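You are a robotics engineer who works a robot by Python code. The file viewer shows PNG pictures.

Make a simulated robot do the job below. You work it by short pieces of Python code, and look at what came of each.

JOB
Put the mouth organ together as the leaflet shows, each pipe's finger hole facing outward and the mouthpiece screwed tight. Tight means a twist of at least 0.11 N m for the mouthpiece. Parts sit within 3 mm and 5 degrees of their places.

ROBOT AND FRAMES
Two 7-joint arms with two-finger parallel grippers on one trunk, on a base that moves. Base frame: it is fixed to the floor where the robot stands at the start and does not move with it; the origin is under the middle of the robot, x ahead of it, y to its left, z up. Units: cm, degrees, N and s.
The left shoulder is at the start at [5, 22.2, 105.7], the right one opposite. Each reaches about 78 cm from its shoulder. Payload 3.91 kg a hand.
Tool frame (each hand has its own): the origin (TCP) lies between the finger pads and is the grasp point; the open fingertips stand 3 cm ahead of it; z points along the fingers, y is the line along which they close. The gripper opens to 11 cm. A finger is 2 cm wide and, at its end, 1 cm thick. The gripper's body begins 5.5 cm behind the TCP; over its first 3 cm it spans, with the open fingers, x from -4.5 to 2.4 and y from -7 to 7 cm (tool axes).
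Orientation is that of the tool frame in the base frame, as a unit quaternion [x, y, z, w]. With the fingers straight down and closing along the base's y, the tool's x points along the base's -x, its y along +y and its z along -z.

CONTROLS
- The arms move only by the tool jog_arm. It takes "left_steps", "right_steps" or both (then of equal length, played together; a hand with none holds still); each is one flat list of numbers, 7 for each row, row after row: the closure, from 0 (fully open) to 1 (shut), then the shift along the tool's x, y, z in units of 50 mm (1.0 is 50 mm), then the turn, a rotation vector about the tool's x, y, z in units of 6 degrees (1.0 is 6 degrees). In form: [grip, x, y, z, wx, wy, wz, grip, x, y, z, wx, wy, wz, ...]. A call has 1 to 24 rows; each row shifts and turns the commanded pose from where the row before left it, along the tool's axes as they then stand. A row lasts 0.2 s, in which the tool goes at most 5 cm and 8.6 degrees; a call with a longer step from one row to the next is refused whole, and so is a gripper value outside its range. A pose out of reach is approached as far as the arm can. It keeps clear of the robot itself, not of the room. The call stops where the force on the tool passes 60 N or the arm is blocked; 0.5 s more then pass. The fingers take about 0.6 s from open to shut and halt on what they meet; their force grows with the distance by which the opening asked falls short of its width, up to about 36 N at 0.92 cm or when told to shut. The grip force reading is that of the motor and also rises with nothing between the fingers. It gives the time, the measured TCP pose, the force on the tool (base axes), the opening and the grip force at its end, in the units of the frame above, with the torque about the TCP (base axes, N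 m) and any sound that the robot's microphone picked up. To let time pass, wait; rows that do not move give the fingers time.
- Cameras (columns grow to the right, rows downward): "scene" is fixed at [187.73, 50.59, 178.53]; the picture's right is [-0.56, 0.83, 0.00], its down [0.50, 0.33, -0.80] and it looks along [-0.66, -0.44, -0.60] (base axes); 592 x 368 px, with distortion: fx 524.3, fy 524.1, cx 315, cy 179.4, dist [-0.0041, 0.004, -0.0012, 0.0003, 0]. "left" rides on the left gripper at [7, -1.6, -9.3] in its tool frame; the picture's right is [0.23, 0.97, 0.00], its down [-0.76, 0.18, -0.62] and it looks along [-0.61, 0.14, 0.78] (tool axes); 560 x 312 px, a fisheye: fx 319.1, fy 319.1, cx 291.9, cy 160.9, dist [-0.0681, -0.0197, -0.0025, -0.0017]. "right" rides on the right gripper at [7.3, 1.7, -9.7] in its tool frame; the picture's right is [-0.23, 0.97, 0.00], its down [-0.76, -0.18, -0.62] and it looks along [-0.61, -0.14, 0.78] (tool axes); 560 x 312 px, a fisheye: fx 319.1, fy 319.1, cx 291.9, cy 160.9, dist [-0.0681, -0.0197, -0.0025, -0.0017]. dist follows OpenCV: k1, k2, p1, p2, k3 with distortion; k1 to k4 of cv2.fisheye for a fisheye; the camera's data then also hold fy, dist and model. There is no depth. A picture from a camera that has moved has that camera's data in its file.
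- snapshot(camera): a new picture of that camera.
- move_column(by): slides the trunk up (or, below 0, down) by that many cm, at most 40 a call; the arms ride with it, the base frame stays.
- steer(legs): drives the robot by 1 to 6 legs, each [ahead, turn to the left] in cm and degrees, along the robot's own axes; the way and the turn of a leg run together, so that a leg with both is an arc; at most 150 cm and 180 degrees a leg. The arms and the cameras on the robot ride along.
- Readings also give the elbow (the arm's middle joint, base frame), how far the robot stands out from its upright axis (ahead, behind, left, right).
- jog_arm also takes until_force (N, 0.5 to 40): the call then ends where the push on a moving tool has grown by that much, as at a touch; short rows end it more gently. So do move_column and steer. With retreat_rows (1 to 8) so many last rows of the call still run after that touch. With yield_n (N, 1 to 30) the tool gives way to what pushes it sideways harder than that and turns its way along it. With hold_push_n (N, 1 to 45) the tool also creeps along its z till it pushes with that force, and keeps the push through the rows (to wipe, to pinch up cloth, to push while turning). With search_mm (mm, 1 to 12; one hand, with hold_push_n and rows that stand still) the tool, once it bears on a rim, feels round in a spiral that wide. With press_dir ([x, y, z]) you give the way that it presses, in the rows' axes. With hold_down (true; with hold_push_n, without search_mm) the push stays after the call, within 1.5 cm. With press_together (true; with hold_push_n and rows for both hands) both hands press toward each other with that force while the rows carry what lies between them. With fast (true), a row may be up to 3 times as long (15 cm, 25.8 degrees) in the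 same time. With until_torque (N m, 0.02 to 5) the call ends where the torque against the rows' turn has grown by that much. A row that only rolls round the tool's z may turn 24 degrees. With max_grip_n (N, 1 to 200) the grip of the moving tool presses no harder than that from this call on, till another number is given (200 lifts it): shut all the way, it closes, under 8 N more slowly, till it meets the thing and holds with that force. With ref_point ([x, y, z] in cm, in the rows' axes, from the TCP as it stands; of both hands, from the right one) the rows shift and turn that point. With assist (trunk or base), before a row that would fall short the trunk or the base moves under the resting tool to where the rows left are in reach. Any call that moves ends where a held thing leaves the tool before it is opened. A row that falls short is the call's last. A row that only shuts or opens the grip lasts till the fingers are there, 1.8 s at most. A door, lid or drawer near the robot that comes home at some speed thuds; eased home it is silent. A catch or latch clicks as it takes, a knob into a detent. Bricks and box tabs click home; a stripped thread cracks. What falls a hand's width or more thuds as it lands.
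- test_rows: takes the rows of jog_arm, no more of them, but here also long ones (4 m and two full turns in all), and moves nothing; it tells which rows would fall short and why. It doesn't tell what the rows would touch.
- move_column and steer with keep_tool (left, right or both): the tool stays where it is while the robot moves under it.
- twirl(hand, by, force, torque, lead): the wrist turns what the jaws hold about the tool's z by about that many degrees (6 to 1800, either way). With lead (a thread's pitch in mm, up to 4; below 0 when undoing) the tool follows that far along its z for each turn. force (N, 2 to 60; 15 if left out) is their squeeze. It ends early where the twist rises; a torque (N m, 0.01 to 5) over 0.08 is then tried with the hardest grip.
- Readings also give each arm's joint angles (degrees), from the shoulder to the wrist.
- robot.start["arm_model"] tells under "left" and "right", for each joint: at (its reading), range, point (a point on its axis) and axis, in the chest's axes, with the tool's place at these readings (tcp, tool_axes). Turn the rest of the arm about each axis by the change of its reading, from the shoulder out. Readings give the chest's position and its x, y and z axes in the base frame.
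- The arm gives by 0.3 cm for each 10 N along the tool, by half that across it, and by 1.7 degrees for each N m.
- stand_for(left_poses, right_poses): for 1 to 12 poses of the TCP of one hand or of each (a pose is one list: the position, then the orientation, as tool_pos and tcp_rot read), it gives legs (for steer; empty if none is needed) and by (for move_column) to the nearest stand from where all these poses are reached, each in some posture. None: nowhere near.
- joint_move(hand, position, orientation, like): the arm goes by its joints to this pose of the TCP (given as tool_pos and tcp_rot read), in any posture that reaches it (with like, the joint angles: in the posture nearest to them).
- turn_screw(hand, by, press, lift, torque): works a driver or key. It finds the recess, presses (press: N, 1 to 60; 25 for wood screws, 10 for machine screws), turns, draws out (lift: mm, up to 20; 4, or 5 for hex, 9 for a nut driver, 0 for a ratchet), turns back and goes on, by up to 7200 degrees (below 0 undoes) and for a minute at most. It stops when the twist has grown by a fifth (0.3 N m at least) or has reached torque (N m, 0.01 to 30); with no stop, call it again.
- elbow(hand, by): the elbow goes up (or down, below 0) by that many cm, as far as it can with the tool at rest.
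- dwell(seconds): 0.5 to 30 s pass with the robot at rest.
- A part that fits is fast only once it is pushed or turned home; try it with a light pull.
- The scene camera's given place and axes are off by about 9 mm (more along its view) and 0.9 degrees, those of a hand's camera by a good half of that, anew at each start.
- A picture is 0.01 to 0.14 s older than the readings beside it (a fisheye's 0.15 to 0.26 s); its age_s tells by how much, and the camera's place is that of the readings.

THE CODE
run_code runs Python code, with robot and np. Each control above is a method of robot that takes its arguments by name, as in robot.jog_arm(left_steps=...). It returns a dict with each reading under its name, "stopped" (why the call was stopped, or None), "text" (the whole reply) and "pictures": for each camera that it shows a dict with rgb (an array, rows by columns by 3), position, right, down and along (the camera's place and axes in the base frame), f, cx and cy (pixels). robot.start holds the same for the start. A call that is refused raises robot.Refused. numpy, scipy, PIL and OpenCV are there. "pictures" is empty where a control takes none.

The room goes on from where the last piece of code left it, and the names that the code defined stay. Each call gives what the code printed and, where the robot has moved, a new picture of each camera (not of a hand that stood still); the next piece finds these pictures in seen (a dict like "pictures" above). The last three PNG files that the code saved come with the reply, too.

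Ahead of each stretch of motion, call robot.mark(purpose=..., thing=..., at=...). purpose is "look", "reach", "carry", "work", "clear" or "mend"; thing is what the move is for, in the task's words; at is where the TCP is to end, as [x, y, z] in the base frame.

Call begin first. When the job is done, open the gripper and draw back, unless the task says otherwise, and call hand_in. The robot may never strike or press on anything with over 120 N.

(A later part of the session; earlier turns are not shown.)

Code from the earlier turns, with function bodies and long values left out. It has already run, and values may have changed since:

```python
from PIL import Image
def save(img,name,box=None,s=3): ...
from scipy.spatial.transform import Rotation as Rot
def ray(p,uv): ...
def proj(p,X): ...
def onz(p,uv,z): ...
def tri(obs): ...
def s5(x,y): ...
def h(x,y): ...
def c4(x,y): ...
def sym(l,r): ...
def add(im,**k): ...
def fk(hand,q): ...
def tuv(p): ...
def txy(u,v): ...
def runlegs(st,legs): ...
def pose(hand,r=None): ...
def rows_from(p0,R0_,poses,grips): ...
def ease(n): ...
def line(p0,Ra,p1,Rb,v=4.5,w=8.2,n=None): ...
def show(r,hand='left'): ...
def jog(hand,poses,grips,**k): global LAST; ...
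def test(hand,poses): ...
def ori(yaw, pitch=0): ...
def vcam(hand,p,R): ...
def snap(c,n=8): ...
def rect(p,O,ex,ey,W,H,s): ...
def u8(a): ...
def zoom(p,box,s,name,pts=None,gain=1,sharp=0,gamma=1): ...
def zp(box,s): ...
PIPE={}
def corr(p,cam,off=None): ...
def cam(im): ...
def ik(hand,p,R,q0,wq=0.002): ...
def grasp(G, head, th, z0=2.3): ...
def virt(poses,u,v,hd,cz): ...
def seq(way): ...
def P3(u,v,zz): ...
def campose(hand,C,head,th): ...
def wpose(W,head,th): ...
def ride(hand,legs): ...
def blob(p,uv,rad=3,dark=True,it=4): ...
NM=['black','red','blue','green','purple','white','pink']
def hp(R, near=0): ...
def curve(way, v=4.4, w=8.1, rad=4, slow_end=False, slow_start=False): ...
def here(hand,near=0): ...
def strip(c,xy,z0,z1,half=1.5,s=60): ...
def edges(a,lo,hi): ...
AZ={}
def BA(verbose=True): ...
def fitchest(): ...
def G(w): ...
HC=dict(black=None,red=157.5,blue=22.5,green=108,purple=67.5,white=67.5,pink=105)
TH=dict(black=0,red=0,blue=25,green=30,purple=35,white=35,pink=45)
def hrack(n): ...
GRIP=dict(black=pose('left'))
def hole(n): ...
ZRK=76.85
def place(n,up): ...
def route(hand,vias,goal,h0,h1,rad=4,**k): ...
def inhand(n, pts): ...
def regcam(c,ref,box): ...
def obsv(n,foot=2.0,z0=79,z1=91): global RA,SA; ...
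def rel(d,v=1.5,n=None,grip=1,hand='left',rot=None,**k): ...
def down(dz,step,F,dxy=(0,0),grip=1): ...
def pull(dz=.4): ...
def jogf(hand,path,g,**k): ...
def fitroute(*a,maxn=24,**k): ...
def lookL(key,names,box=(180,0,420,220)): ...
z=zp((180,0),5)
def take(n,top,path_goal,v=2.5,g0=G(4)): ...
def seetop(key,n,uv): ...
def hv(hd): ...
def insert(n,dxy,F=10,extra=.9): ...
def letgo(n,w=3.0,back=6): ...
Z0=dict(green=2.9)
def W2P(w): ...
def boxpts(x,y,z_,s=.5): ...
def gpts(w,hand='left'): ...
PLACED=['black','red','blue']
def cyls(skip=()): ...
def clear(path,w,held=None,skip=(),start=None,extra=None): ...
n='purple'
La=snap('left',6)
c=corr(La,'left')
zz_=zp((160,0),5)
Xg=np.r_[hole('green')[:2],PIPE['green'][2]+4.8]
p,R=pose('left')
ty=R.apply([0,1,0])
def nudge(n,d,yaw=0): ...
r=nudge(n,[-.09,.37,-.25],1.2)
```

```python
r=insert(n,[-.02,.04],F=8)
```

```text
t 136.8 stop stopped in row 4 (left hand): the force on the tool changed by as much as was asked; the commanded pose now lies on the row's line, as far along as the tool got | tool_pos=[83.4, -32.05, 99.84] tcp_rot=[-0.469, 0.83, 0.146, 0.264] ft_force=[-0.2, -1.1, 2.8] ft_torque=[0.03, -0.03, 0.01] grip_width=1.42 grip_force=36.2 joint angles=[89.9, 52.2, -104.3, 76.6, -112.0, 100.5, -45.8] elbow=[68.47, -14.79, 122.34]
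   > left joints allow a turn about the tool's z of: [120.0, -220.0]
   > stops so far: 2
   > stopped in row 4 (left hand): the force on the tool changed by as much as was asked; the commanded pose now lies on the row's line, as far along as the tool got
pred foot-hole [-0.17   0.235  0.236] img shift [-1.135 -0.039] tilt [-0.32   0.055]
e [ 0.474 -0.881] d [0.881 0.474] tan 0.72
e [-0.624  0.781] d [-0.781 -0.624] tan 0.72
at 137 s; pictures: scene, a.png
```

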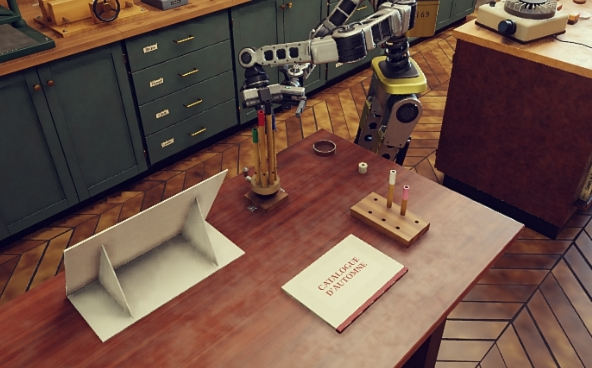

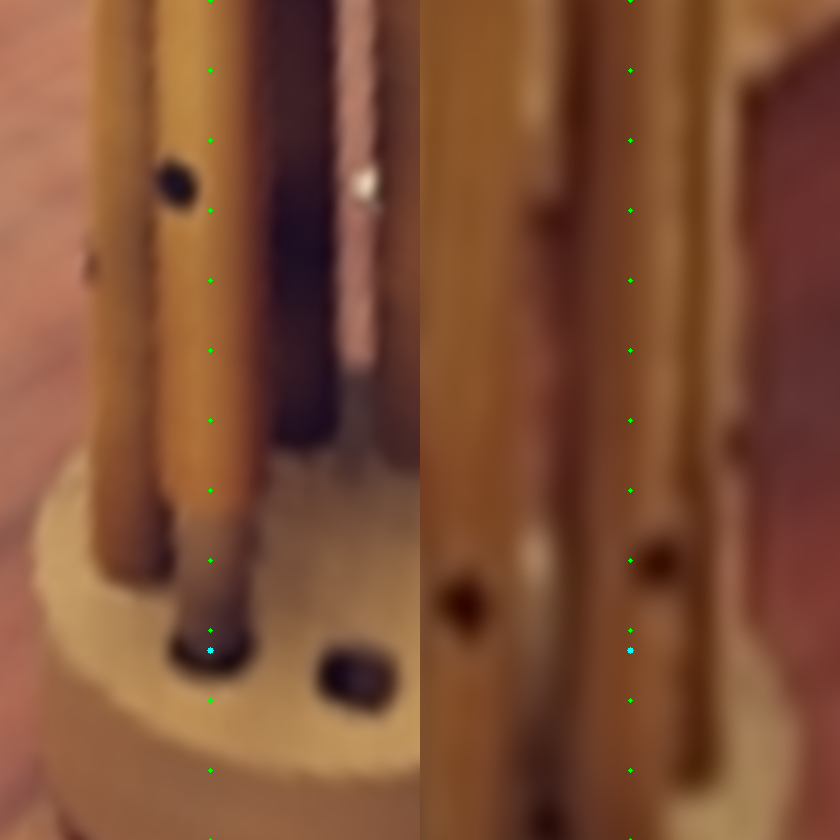

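```python
p,R=pose('left')
robot.mark(purpose='mend',thing='purple pipe',at=[float(x) for x in place(n,0)[0]])
r=jog('left',[(p+[0,0,.35],R),(p+[-.24,-.12,.35],R)],1)
r=insert(n,[0,0],F=8)
```

```text
t 137.4 stop None | tool_pos=[83.06, -32.14, 100.22] tcp_rot=[-0.469, 0.83, 0.147, 0.264] ft_force=[0.1, -1.1, -0.4] ft_torque=[-0.04, -0.06, 0.03] grip_width=1.42 grip_force=35.9 joint angles=[90.3, 52.4, -104.2, 77.6, -111.8, 101.2, -45.4] elbow=[68.47, -14.66, 122.29]
   > left joints allow a turn about the tool's z of: [130.0, -220.0]
   > stops so far: 2
t 140.4 stop stopped in row 13 (left hand): the force on the tool changed by as much as was asked; the commanded pose now lies on the row's line, as far along as the tool got | tool_pos=[83.23, -32.14, 97.69] tcp_rot=[-0.469, 0.83, 0.147, 0.264] ft_force=[-0.4, -0.4, 2.3] ft_torque=[0.06, -0.01, -0.01] grip_width=1.43 grip_force=36.1 joint angles=[87.2, 51.2, -104.6, 75.6, -112.5, 98.2, -44.5] elbow=[68.41, -15.49, 121.13]
   > left joints allow a turn about the tool's z of: [130.0, -220.0]
   > stops so far: 2
   > stopped in row 13 (left hand): the force on the tool changed by as much as was asked; the commanded pose now lies on the row's line, as far along as the tool got
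pred foot-hole [-0.357  0.175 -1.913] img shift [-1.125 -0.032] tilt [-0.266 -0.04 ]
e [ 0.474 -0.881] d [0.881 0.474] tan 0.72
e [-0.624  0.781] d [-0.781 -0.624] tan 0.72
at 140 s; pictures: scene, left, a.png
```

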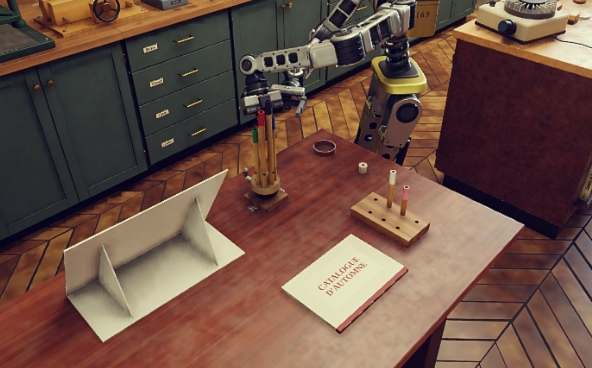

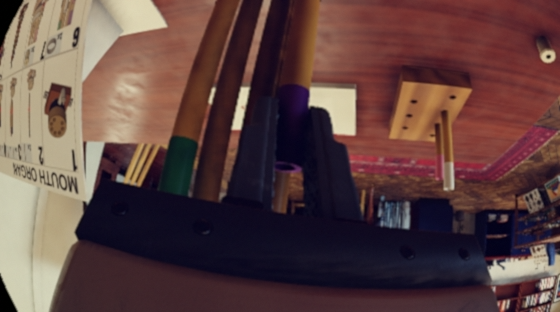

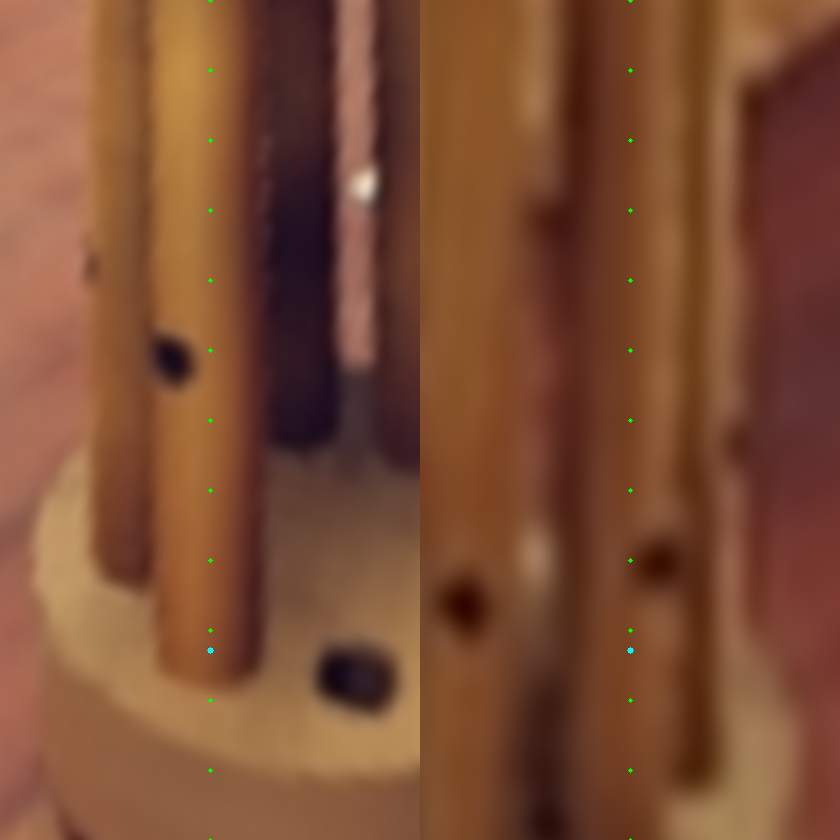

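```python
PLACED.append('purple');r=letgo('purple',back=5)
n='white';Z0[n]=2.45;HC[n]=67.5;hr=hrack(n);hc=HC[n];th=TH[n];print(hr,hc,th)
gb=grasp(PIPE[n]-[0,0,2.3],hr,th,Z0[n]);pre=(gb[0]-gb[1].apply([0,0,4.5]),gb[1])
pathA=fitroute('left',[[*P3(30.5,16,103.5),75,30],[*P3(28,34,102),115,22]],pre,67,hr,rad=[5,10],maxn=22);test('left',pathA)
if clear(pathA,3.6,skip=(n,))>.6:
    robot.mark(purpose='reach',thing='white pipe',at=[float(x) for x in gb[0]])
    r=jogf('left',pathA+pathA[-1:]*2,G(3.6));lookL('L15',NM[5:]);obsv('purple',z1=95)
```

```text
t 141.9 stop None | tool_pos=[81.7, -34.6, 101.72] tcp_rot=[-0.469, 0.83, 0.147, 0.264] ft_force=[0.1, 0.5, 0.4] ft_torque=[-0.05, 0.01, 0.01] grip_width=3.04 grip_force=0.0 joint angles=[91.1, 49.0, -102.7, 77.3, -110.6, 104.4, -43.5] elbow=[68.19, -16.62, 122.66]
   > left joints allow a turn about the tool's z of: [130.0, -220.0]
   > stops so far: 2
262.70278368320413 67.5 35
rows 22 w 11
every row is in reach
clear [(('fing', 'purple'), (2.41, 0)), (('fing', 'blue'), (3.22, 0)), (('fing', 'pink'), (3.56, 21)), (('fing', 'green'), (4.4, 0)), (('fing', 'black'), (4.7, 0)), (('fing', 'red'), (4.99, 0))]
t 146.7 stop None | tool_pos=[73.08, 7.43, 93.31] tcp_rot=[0.766, 0.566, -0.244, 0.181] ft_force=[0.3, -0.6, -0.4] ft_torque=[-0.04, 0.0, 0.04] grip_width=3.61 grip_force=0.1 joint angles=[96.1, 120.5, -121.0, 64.9, -49.1, 82.5, 57.4] elbow=[50.42, 13.01, 120.34]
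   > left joints allow a turn about the tool's z of: [230.0, -130.0]
   > stops so far: 2
pred foot-hole [-11.746  37.066  -6.288] img shift [-1.15   0.322] tilt [0.053 0.385]
e [ 0.474 -0.881] d [0.881 0.474] tan 0.72
e [-0.624  0.781] d [-0.781 -0.624] tan 0.72
at 147 s; pictures: scene, left, b.png, a.png
```

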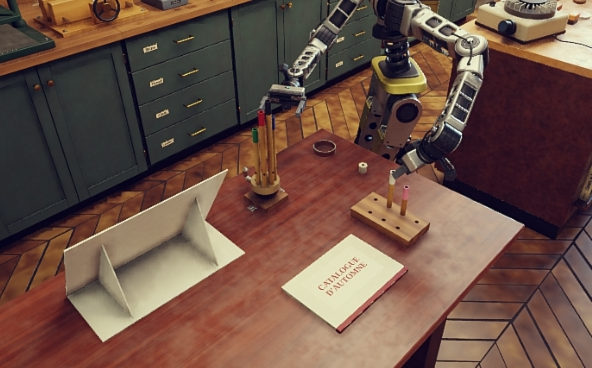

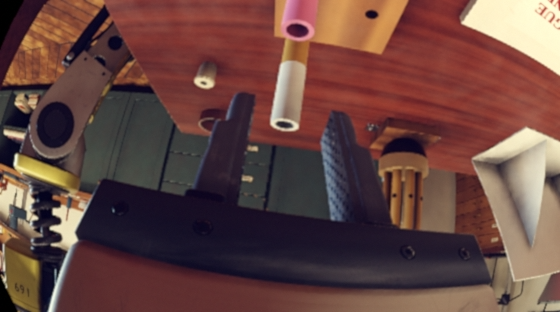

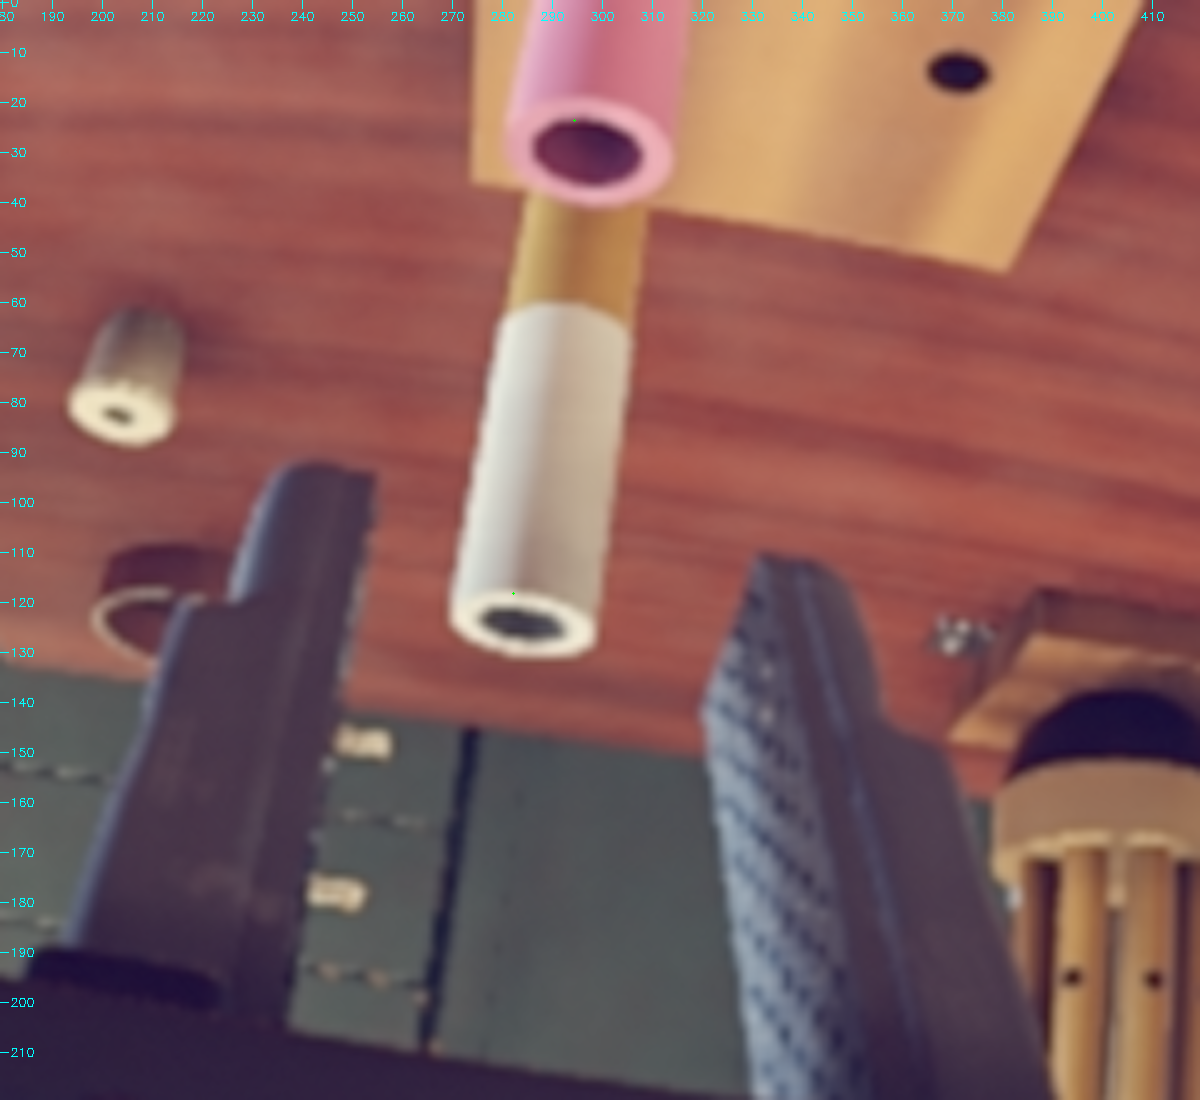

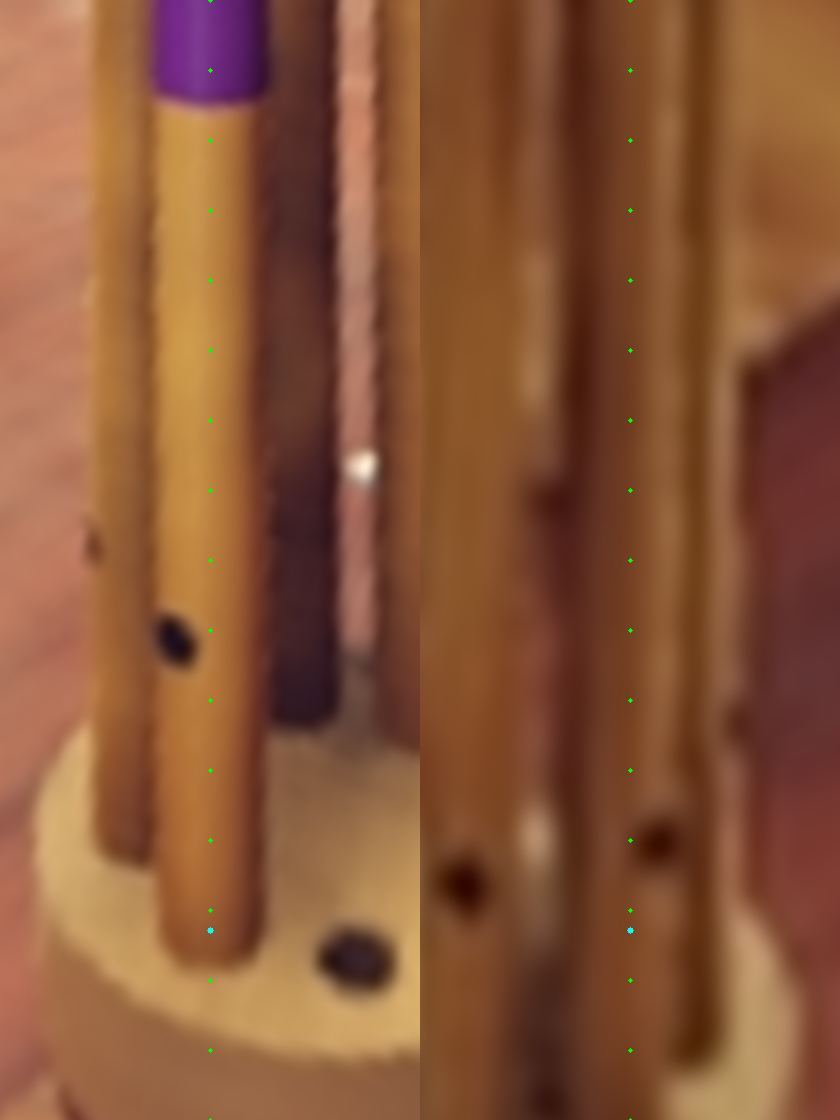

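```python
PIPE['white'][2]=90.04;PIPE['pink'][2]=87.04
add('L15',t_pink=z(587,152),mouth=z(119,414),rk0=z(472,182),rk1=z(1007,273))
top=seetop('L15',n,z(522,624))
c=cam('L15');a=[strip(c,hole(k),81,89,2,80)[0] for k in('blue','black','red')];Image.fromarray(u8(np.hstack(a)*1.3)).save('c.png')
r=take(n,top,grasp(top-[0,0,2.3],hr,th,Z0[n]),g0=G(3.6))
BIAS=np.array([-.27,.05,0])
if 1.2<r['left_grip_width']<1.6:
    p,R=pose('left');g=place(n,2.7);g=(g[0]+BIAS,g[1]);zc=g[0][2]
    mid=W2P([*P3(28,33,zc+2.5),105,th])
    pa=route('left',[[*(p+[0,0,5.5]),hr,th]],mid,hr,105,rad=[2],v=3.8,w=8.3);print(len(pa));test('left',pa)
    if len(pa)<=24 and clear(pa,1.45,n)>1:
        robot.mark(purpose='carry',thing='white pipe',at=[float(x) for x in place(n,0)[0]])
        r=jog('left',pa,1)
        pb=route('left',[[*P3(31.5,12,zc+3),75,th],[*(g[0]-3*hv(hc)+[0,0,.8]),hc,th]],g,105,hc,rad=[6,2],v=3.2);test('left',pb)
        if not r['stopped'] and clear(pb,1.45,n)>.35:
            r=jog('left',pb+pb[-1:]*2,1);obsv(n);La=snap('left',6);zoom(La,(200,0,440,225),5,'b.png',gamma=.6)
```

```text
top off [ 0.119 -0.146  0.125]
t 148.2 stop None | tool_pos=[72.43, 5.04, 89.8] tcp_rot=[0.767, 0.568, -0.24, 0.177] ft_force=[0.5, -0.7, -0.2] ft_torque=[-0.02, 0.01, -0.04] grip_width=1.42 grip_force=35.8 joint angles=[97.8, 120.4, -126.4, 70.1, -49.2, 75.6, 59.5] elbow=[50.53, 13.0, 119.14]
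   > left joints allow a turn about the tool's z of: [240.0, -130.0]
   > stops so far: 2
22
every row is in reach
clear [(('pipe', 'table'), (1.55, 0)), (('fing', 'pink'), (3.11, 0)), (('pipe', 'pink'), (3.37, 0)), (('cam', 'blue'), (4.4, 19)), (('cam', 'black'), (5.59, 19)), (('back', 'black'), (6.19, 19))]
t 153.0 stop None | tool_pos=[73.99, -12.6, 99.62] tcp_rot=[0.701, -0.647, -0.223, -0.203] ft_force=[-0.3, 1.4, 0.3] ft_torque=[-0.02, -0.03, 0.04] grip_width=1.42 grip_force=35.6 joint angles=[83.1, 87.3, -96.1, 106.9, -103.2, 111.7, -15.8] elbow=[63.43, 2.29, 121.7]
   > left joints allow a turn about the tool's z of: [150.0, -180.0]
   > stops so far: 2
every row is in reach
clear [(('fing', 'green'), (0.42, 12)), (('pipe', 'green'), (0.7, 12)), (('fing', 'red'), (1.84, 12)), (('fing', 'purple'), (1.9, 12)), (('fing', 'black'), (2.33, 12)), (('body', 'blue'), (2.38, 12))]
t 156.1 stop None | tool_pos=[87.77, -34.85, 97.48] tcp_rot=[-0.463, 0.835, 0.143, 0.262] ft_force=[0.0, -0.4, -0.4] ft_torque=[0.01, 0.01, 0.0] grip_width=1.42 grip_force=36.1 joint angles=[90.4, 41.6, -112.3, 56.3, -106.4, 91.4, -54.6] elbow=[67.65, -20.32, 121.25]
   > left joints allow a turn about the tool's z of: [110.0, -230.0]
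   > stops so far: 2
pred foot-hole [-0.248  0.094  0.867] img shift [-1.286  0.194] tilt [-0.036  0.353]
e [ 0.344 -0.939] d [0.939 0.344] tan 0.66
e [-0.653  0.757] d [-0.757 -0.653] tan 0.73
at 156 s; pictures: scene, left, c.png, a.png, b.png
```

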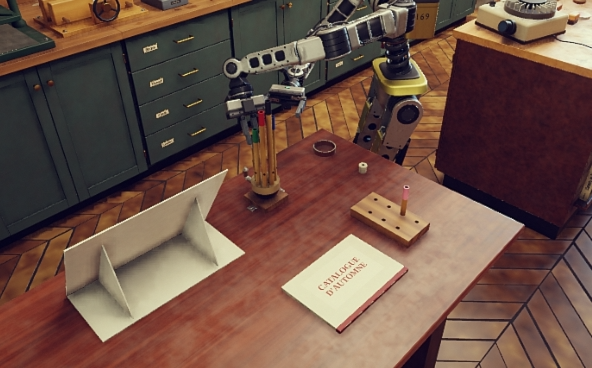

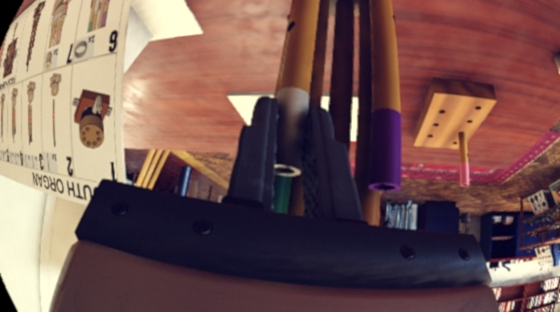

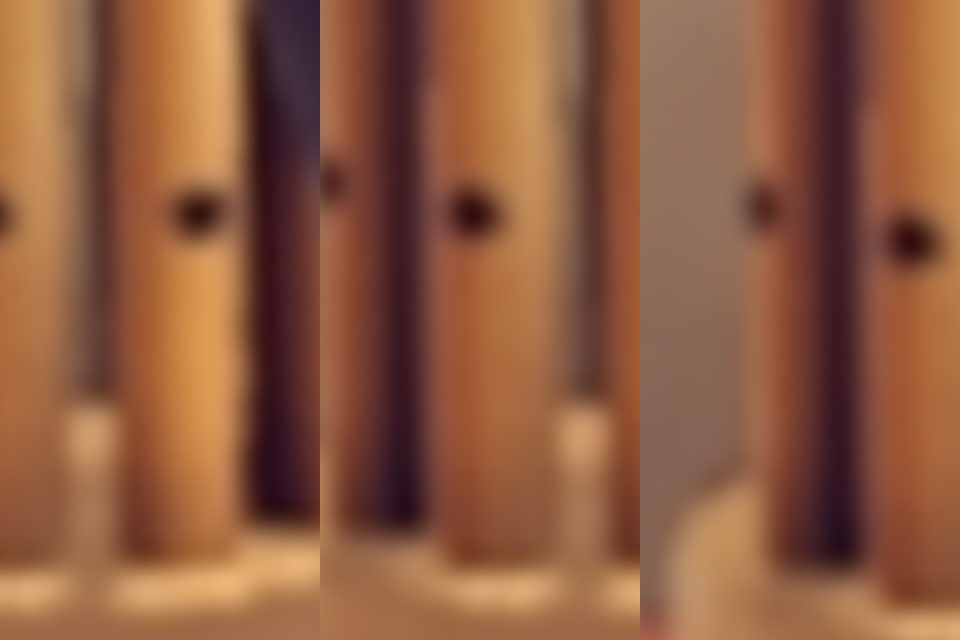

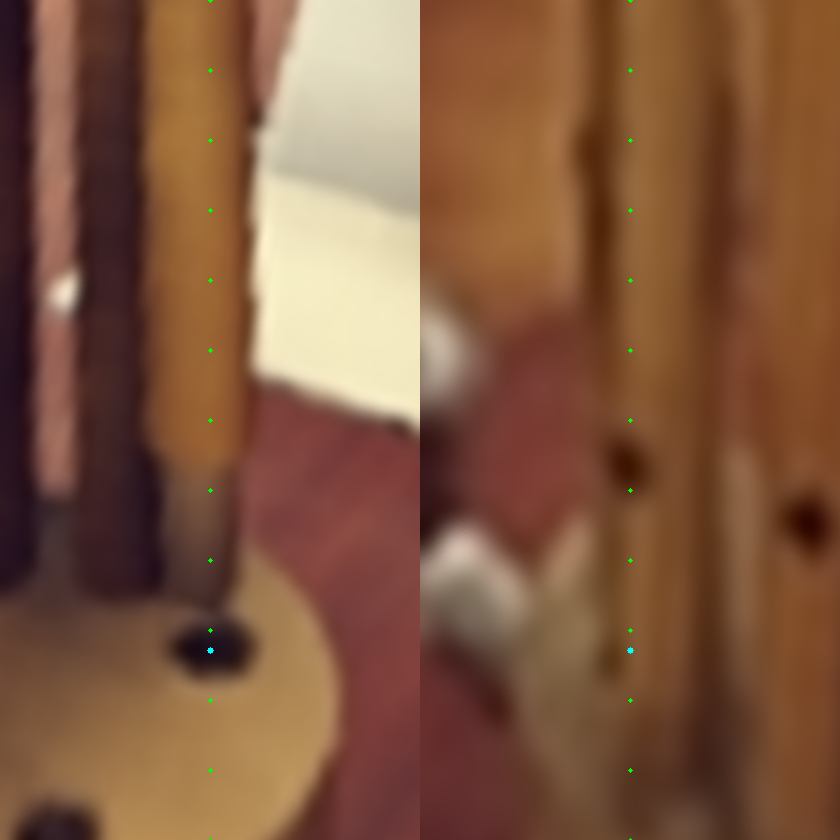

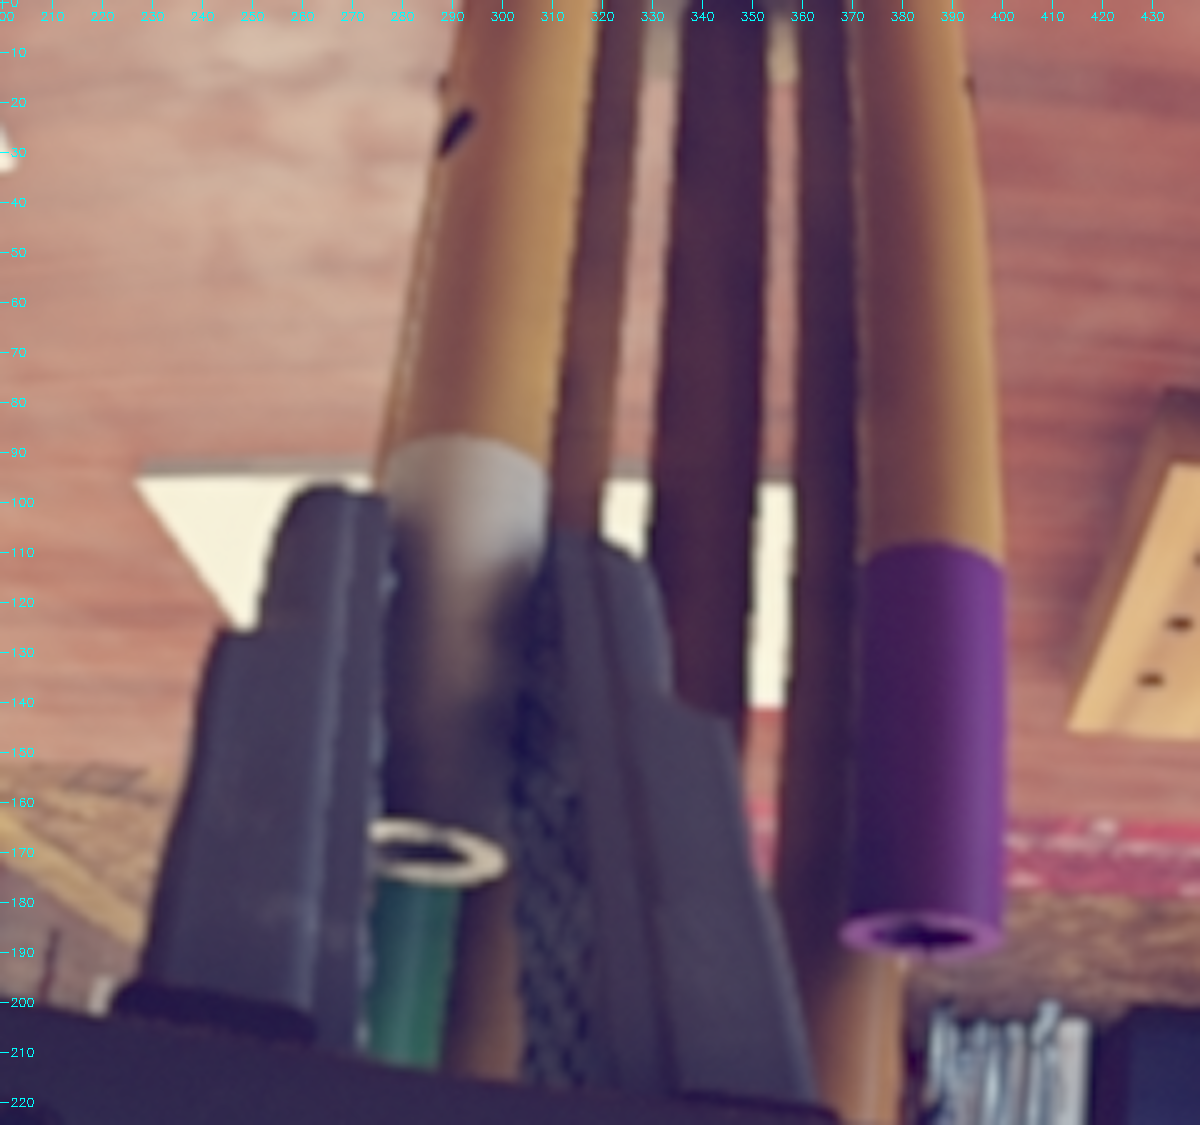

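```python
c=corr(La,'left');zz_=zp((200,0),5)
p,R=pose('left');ty=R.apply([0,1,0]);print(ty)
def latoff(c,xy,uv):
    v=ray(c,uv)[:2];v/=np.linalg.norm(v);nrm=np.array([-v[1],v[0]]);return nrm,(np.array(xy[:2])-c['position'][:2])@nrm
for k,uv in[('purple',zz_(920,935)),('purple',zz_(932,560)),('purple',zz_(908,40)),('black',zz_(704,480)),('black',zz_(722,150))]: print(k,latoff(c,hole(k),uv))
X=inhand(n,[[*PIPE[n][:2],85.5],[*PIPE[n][:2],80.5]]);print('held',latoff(c,X[0],zz_(470,455)),latoff(c,X[1],zz_(527,20)))
Xg=np.r_[hole('purple')[:2],PIPE['purple'][2]+4.8];v=ray(c,zz_(920,935));w=Xg-c['position'];print(w-v*(w@v))
a=strip(c,X[1],87,92,1.5,150)[0];Image.fromarray(u8(255*(a.clip(0)/255)**.6)).save('c.png');print(np.degrees(np.arctan2(*(c['position']-X[1])[1::-1]))+9.9,np.linalg.norm((c['position']-X[1])[:2]))
```

```text
[-0.848  0.531 -0.004]
purple (array([-0.995,  0.098]), np.float64(-0.2653854066888535))
purple (array([-0.995,  0.096]), np.float64(-0.2969977921261184))
purple (array([-0.995,  0.096]), np.float64(-0.2967569050277624))
black (array([-0.966,  0.26 ]), np.float64(-0.252122175522732))
black (array([-0.966,  0.259]), np.float64(-0.26876699970629403))
held (array([-0.908,  0.42 ]), np.float64(-0.005546469583838433)) (array([-0.905,  0.426]), np.float64(0.07408327509715414))
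[ 0.265 -0.017  0.034]
-105.01087030015002 14.019731602457346
at 156 s; pictures: c.png
```

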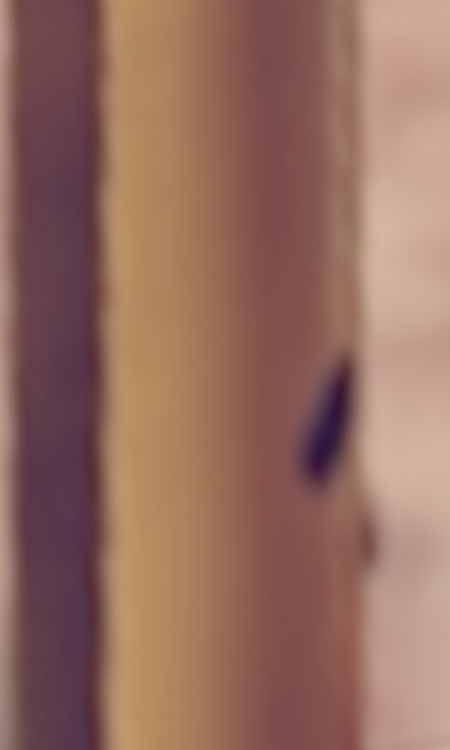

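```python
r=insert(n,[-.07,-.2],F=8)
```

```text
t 159.4 stop stopped in row 14 (left hand): the force on the tool changed by as much as was asked; the commanded pose now lies on the row's line, as far along as the tool got | tool_pos=[87.66, -35.07, 94.57] tcp_rot=[-0.464, 0.833, 0.145, 0.263] ft_force=[-0.6, -0.1, 1.7] ft_torque=[-0.01, 0.12, 0.02] grip_width=1.42 grip_force=36.0 joint angles=[86.6, 39.3, -112.3, 52.8, -106.6, 88.5, -53.9] elbow=[67.21, -21.65, 119.91]
   > left joints allow a turn about the tool's z of: [110.0, -230.0]
   > stops so far: 2
   > stopped in row 14 (left hand): the force on the tool changed by as much as was asked; the commanded pose now lies on the row's line, as far along as the tool got
pred foot-hole [-0.346 -0.059 -2.038] img shift [-1.091 -0.163] tilt [-0.103  0.105]
e [ 0.344 -0.939] d [0.939 0.344] tan 0.66
e [-0.653  0.757] d [-0.757 -0.653] tan 0.73
at 159 s; pictures: scene, left, a.png
```

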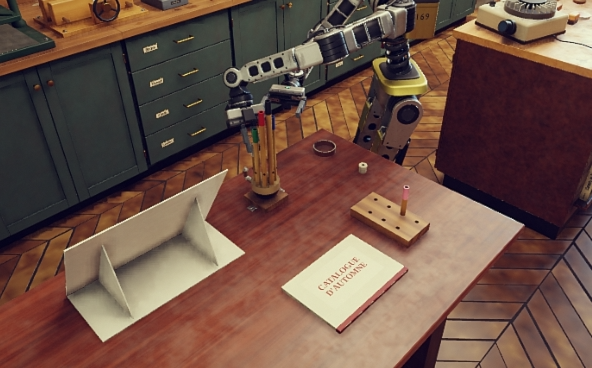

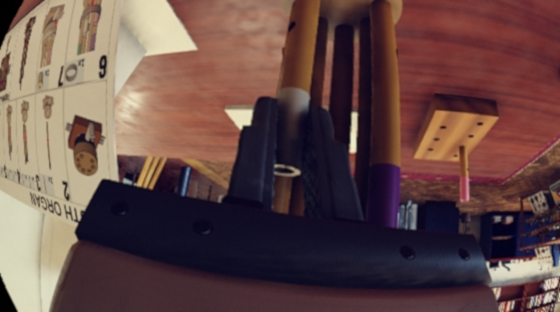

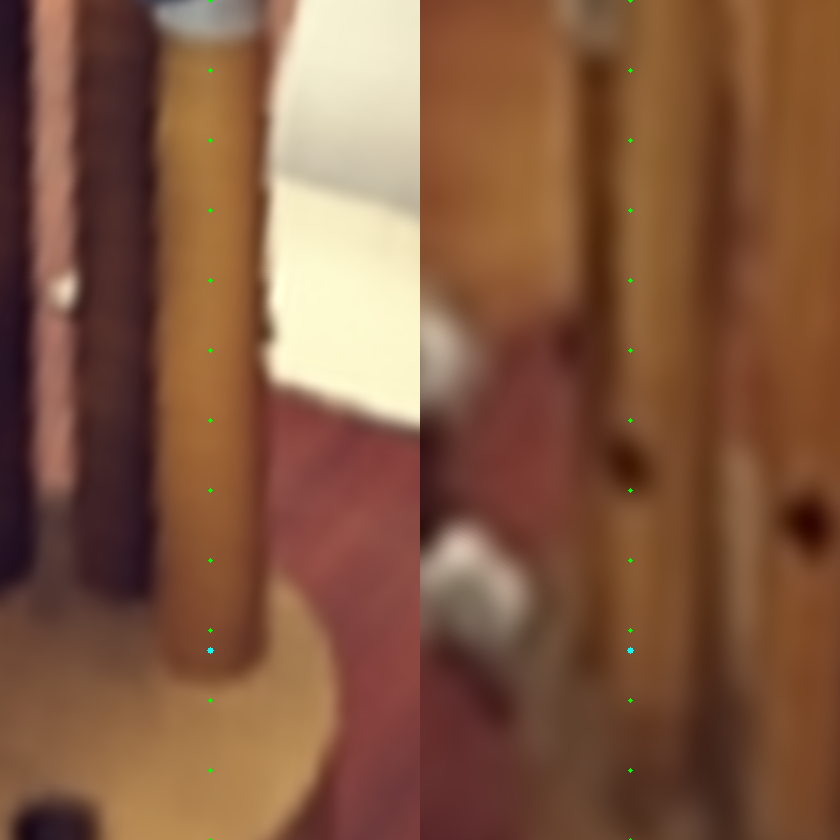

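```python
PLACED.append('white');r=letgo('white',back=5)
n='pink'
for hc,th,z0 in[(100,32,2.65),(103,33,2.6),(97,32,2.75),(100,35,2.65)]:
    HC[n]=hc;hr=hrack(n);GRIP[n]=grasp(PIPE[n]-[0,0,2.3],hr,th,z0);g=place(n,-.2)
    W=g[0]-g[1].apply([0,0,19]);print(hc,th,np.linalg.norm(W-P3(-6.7,25.5,122.5)));clear([g],1.45,n,start=place(n,2.7));clear([g],2.6,skip=(n,),start=g);test('left',[place(n,2.7),place(n,-.9)])
```

```text
t 160.9 stop None | tool_pos=[86.28, -37.63, 98.54] tcp_rot=[-0.463, 0.834, 0.144, 0.264] ft_force=[-0.3, 0.8, 0.8] ft_torque=[0.02, 0.01, -0.01] grip_width=3.02 grip_force=0.0 joint angles=[91.0, 37.9, -111.3, 55.3, -105.9, 94.3, -52.9] elbow=[67.22, -22.27, 121.9]
   > left joints allow a turn about the tool's z of: [120.0, -230.0]
   > stops so far: 2
100 32 57.65769501096816
clear [(('fing', 'purple'), (0.31, 0)), (('pipe', 'purple'), (0.58, 0)), (('fing', 'white'), (0.79, 0)), (('body', 'green'), (0.84, 0)), (('body', 'purple'), (2.0, 0)), (('fing', 'blue'), (2.08, 0))]
clear [(('fing', 'white'), (0.22, 0)), (('fing', 'purple'), (0.57, 0)), (('body', 'green'), (0.84, 0)), (('fing', 'green'), (1.94, 0)), (('body', 'purple'), (2.0, 0)), (('fing', 'blue'), (2.15, 0))]
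every row is in reach
103 33 58.363285591110845
clear [(('fing', 'purple'), (0.34, 0)), (('pipe', 'purple'), (0.58, 0)), (('body', 'green'), (0.71, 0)), (('fing', 'white'), (0.75, 0)), (('fing', 'blue'), (2.02, 0)), (('body', 'purple'), (2.13, 0))]
clear [(('fing', 'white'), (0.17, 0)), (('fing', 'purple'), (0.64, 0)), (('body', 'green'), (0.71, 0)), (('fing', 'green'), (1.84, 0)), (('fing', 'blue'), (2.05, 0)), (('body', 'purple'), (2.13, 0))]
every row is in reach
97 32 57.17222173852438
clear [(('fing', 'purple'), (0.31, 0)), (('pipe', 'purple'), (0.58, 0)), (('fing', 'white'), (0.82, 0)), (('body', 'green'), (1.16, 0)), (('body', 'purple'), (2.07, 0)), (('fing', 'blue'), (2.17, 0))]
clear [(('fing', 'white'), (0.25, 0)), (('fing', 'purple'), (0.52, 0)), (('body', 'green'), (1.16, 0)), (('fing', 'green'), (1.93, 0)), (('body', 'purple'), (2.07, 0)), (('fing', 'blue'), (2.28, 0))]
every row is in reach
100 35 58.33232762416124
clear [(('fing', 'purple'), (0.32, 0)), (('pipe', 'purple'), (0.58, 0)), (('fing', 'white'), (0.79, 0)), (('body', 'green'), (1.33, 0)), (('fing', 'blue'), (2.09, 0)), (('pipe', 'blue'), (2.39, 0))]
clear [(('fing', 'white'), (0.21, 0)), (('fing', 'purple'), (0.58, 0)), (('body', 'green'), (1.33, 0)), (('fing', 'green'), (1.97, 0)), (('fing', 'blue'), (2.16, 0)), (('fing', 'red'), (2.38, 0))]
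every row is in reach
at 161 s; pictures: scene, left
```

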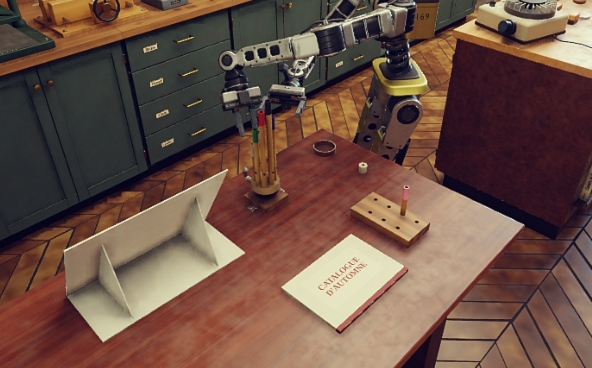

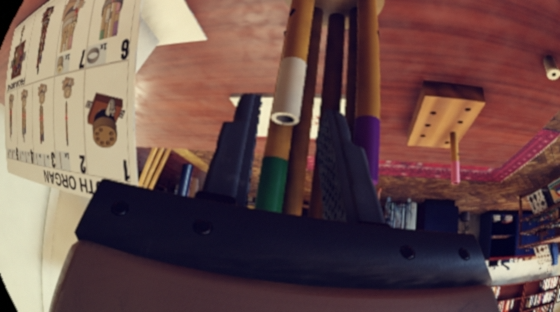

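```python
HC[n]=hc=98;TH[n]=th=32;Z0[n]=2.7;hr=hrack(n);print(hr)
gb=grasp(PIPE[n]-[0,0,2.3],hr,th,Z0[n]);pre=(gb[0]-gb[1].apply([0,0,4.5]),gb[1])
pathA=route('left',[[*P3(31.5,11.5,101),70,34],[*P3(27,32,99),74,33]],pre,67,hr,rad=[6,8],v=4);test('left',pathA)
if clear(pathA,3.6,skip=(n,))>.6:
    robot.mark(purpose='reach',thing='pink pipe',at=[float(x) for x in gb[0]])
    r=jog('left',pathA+pathA[-1:]*2,G(3.6));lookL('L16',NM[6:]);obsv('white',z1=95)
```

```text
77.82448861410333
every row is in reach
clear [(('fing', 'purple'), (1.84, 0)), (('fing', 'white'), (2.55, 0)), (('fing', 'green'), (3.67, 0)), (('fing', 'blue'), (3.86, 0)), (('fing', 'black'), (5.02, 0)), (('fing', 'red'), (5.06, 0))]
t 164.8 stop None | tool_pos=[71.26, 5.08, 90.97] tcp_rot=[-0.537, 0.797, 0.156, 0.228] ft_force=[0.5, -0.8, -0.3] ft_torque=[0.01, 0.02, -0.01] grip_width=3.65 grip_force=0.0 joint angles=[91.4, 122.0, -122.5, 116.8, -134.6, 80.3, -53.5] elbow=[49.58, 13.9, 120.55]
   > left joints allow a turn about the tool's z of: [130.0, -260.0]
   > stops so far: 2
pred foot-hole [-17.325  39.542  -5.689] img shift [-1.426  0.184] tilt [1.296 2.629]
e [ 0.344 -0.939] d [0.939 0.344] tan 0.66
e [-0.653  0.757] d [-0.757 -0.653] tan 0.73
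at 165 s; pictures: scene, left, b.png, a.png
```

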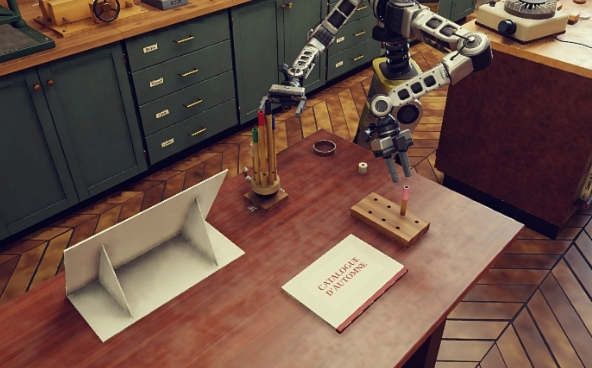

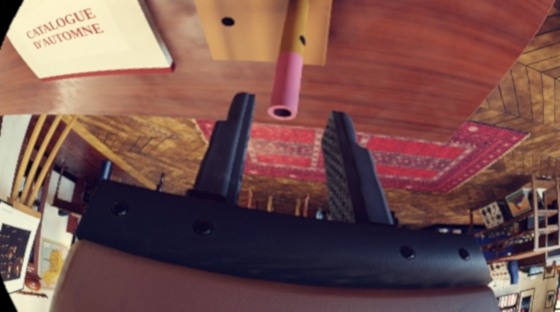

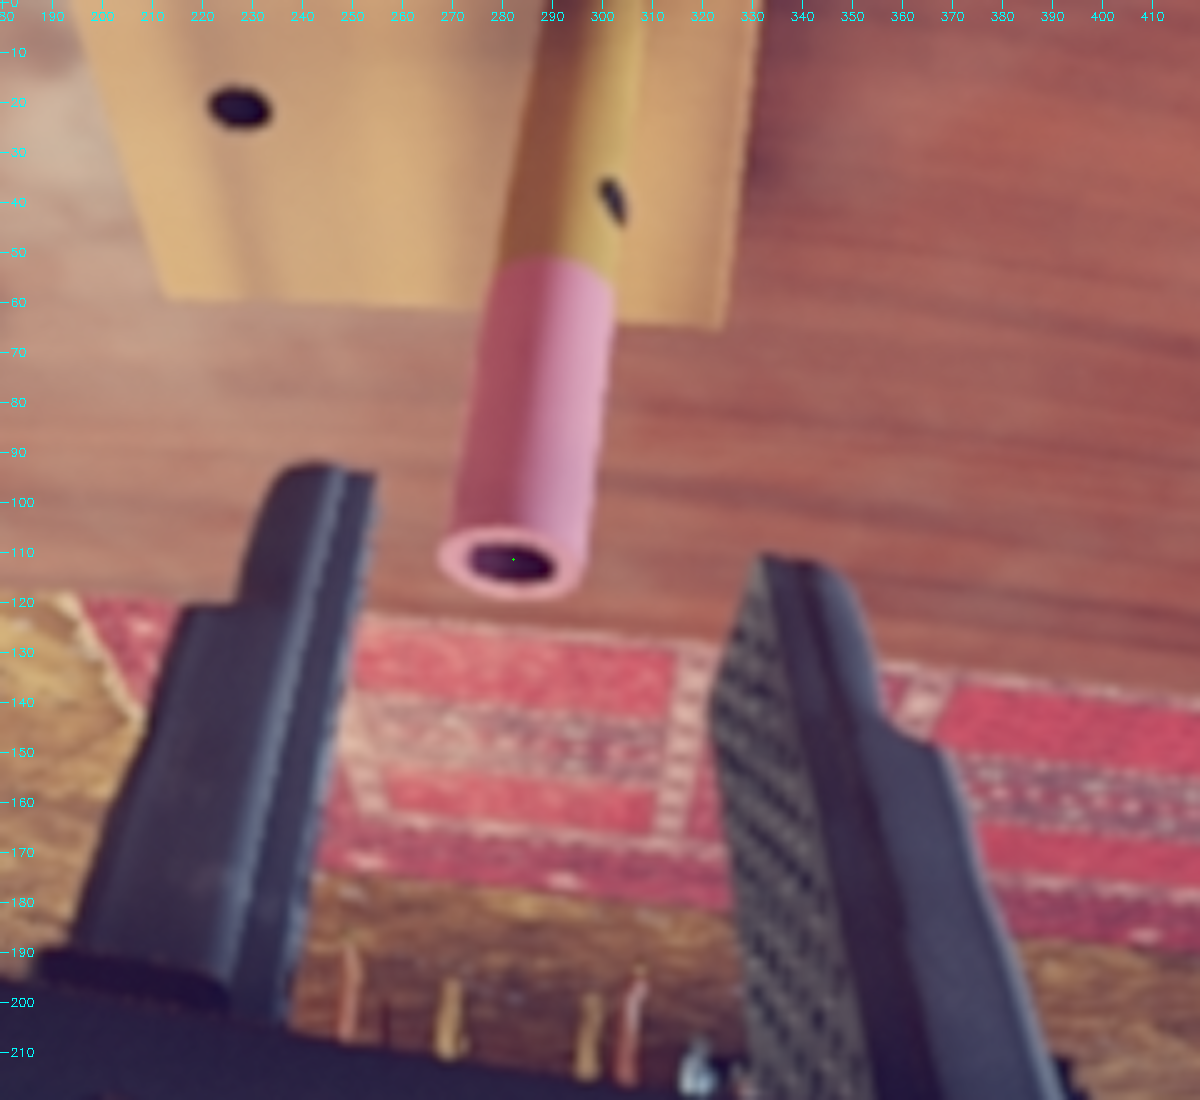

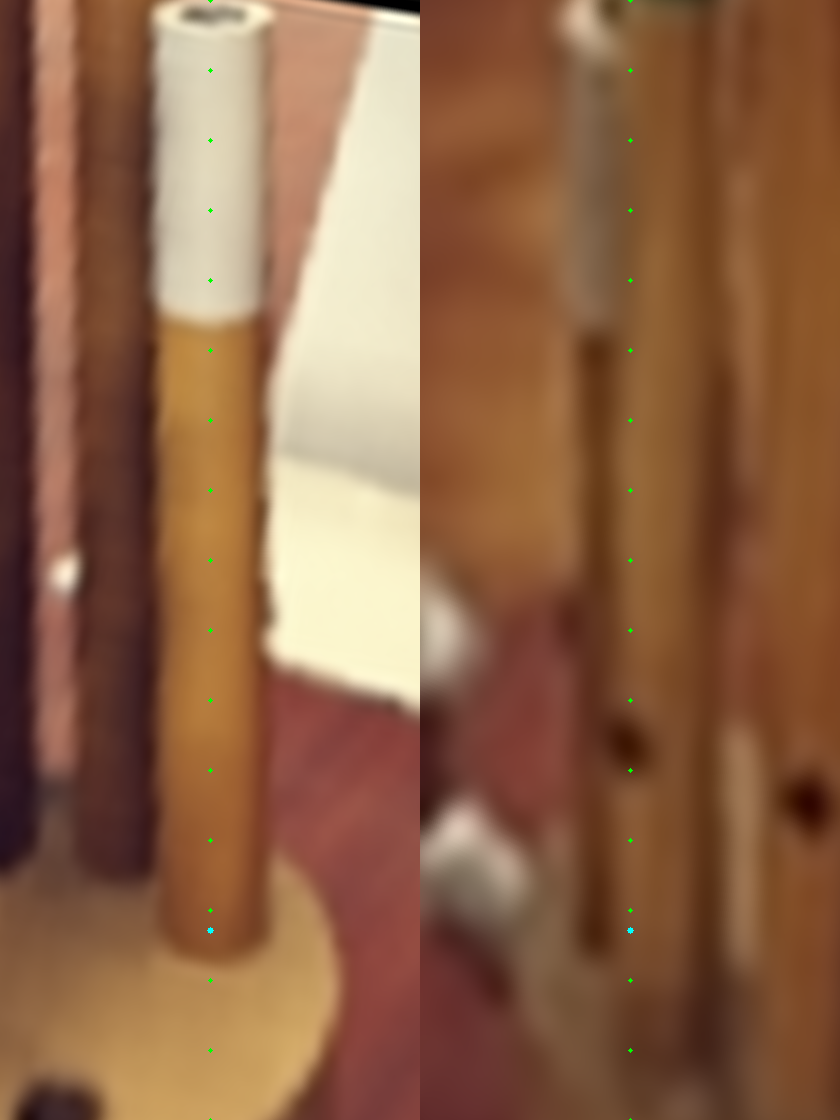

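```python
top=seetop('L16',n,z(511,562))
r=take(n,top,grasp(top-[0,0,2.3],hr,th,Z0[n]),g0=G(3.6))
BIAS=np.array([-.32,-.1,0])
if 1.2<r['left_grip_width']<1.6:
    p,R=pose('left');g=place(n,2.7);g=(g[0]+BIAS,g[1]);zc=g[0][2]
    vias=[[*(p+[0,0,6]),hr,th],[*P3(32,15,zc+5),hc,th],[*P3(36,10,zc+2.5),hc,th],[*(g[0]-2.2*hv(70)+[0,0,.6]),hc,th]]
    path=route('left',vias,g,hr,hc,rad=[2.5,4,3,1.5],v=3.6);print(len(path));test('left',path)
    if len(path)<=22 and clear(path,1.45,n)>.3:
        robot.mark(purpose='carry',thing='pink pipe',at=[float(x) for x in place(n,0)[0]])
        r=jog('left',path+path[-1:]*2,1);obsv(n);La=snap('left',6);zoom(La,(150,0,390,225),5,'b.png',gamma=.6)
```

```text
top off [0.021 0.021 0.021]
t 166.2 stop None | tool_pos=[72.2, 7.34, 86.91] tcp_rot=[-0.539, 0.796, 0.153, 0.228] ft_force=[0.4, -1.2, -0.7] ft_torque=[0.04, -0.01, -0.01] grip_width=1.42 grip_force=35.9 joint angles=[91.4, 119.0, -129.8, 108.8, -136.1, 70.7, -51.8] elbow=[50.97, 13.05, 120.59]
   > left joints allow a turn about the tool's z of: [130.0, -250.0]
   > stops so far: 2
19
every row is in reach
clear [(('fing', 'purple'), (0.5, 18)), (('pipe', 'purple'), (0.63, 18)), (('fing', 'white'), (1.17, 18)), (('pipe', 'table'), (1.33, 0)), (('body', 'green'), (1.38, 18)), (('fing', 'blue'), (2.24, 18))]
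t 170.5 stop None | tool_pos=[84.4, -34.66, 94.61] tcp_rot=[-0.667, 0.693, 0.191, 0.197] ft_force=[0.0, -0.3, 0.7] ft_torque=[0.02, 0.0, -0.02] grip_width=1.42 grip_force=35.9 joint angles=[84.6, 36.0, -108.8, 42.6, -95.0, 98.2, -35.0] elbow=[66.88, -22.9, 119.29]
   > left joints allow a turn about the tool's z of: [130.0, -200.0]
   > stops so far: 2
pred foot-hole [-0.446 -0.077  0.716] img shift [-1.181  0.238] tilt [0.116 0.152]
e [ 0.408 -0.913] d [0.913 0.408] tan 0.73
e [-0.636  0.772] d [-0.772 -0.636] tan 0.72
at 171 s; pictures: scene, left, a.png, b.png
```

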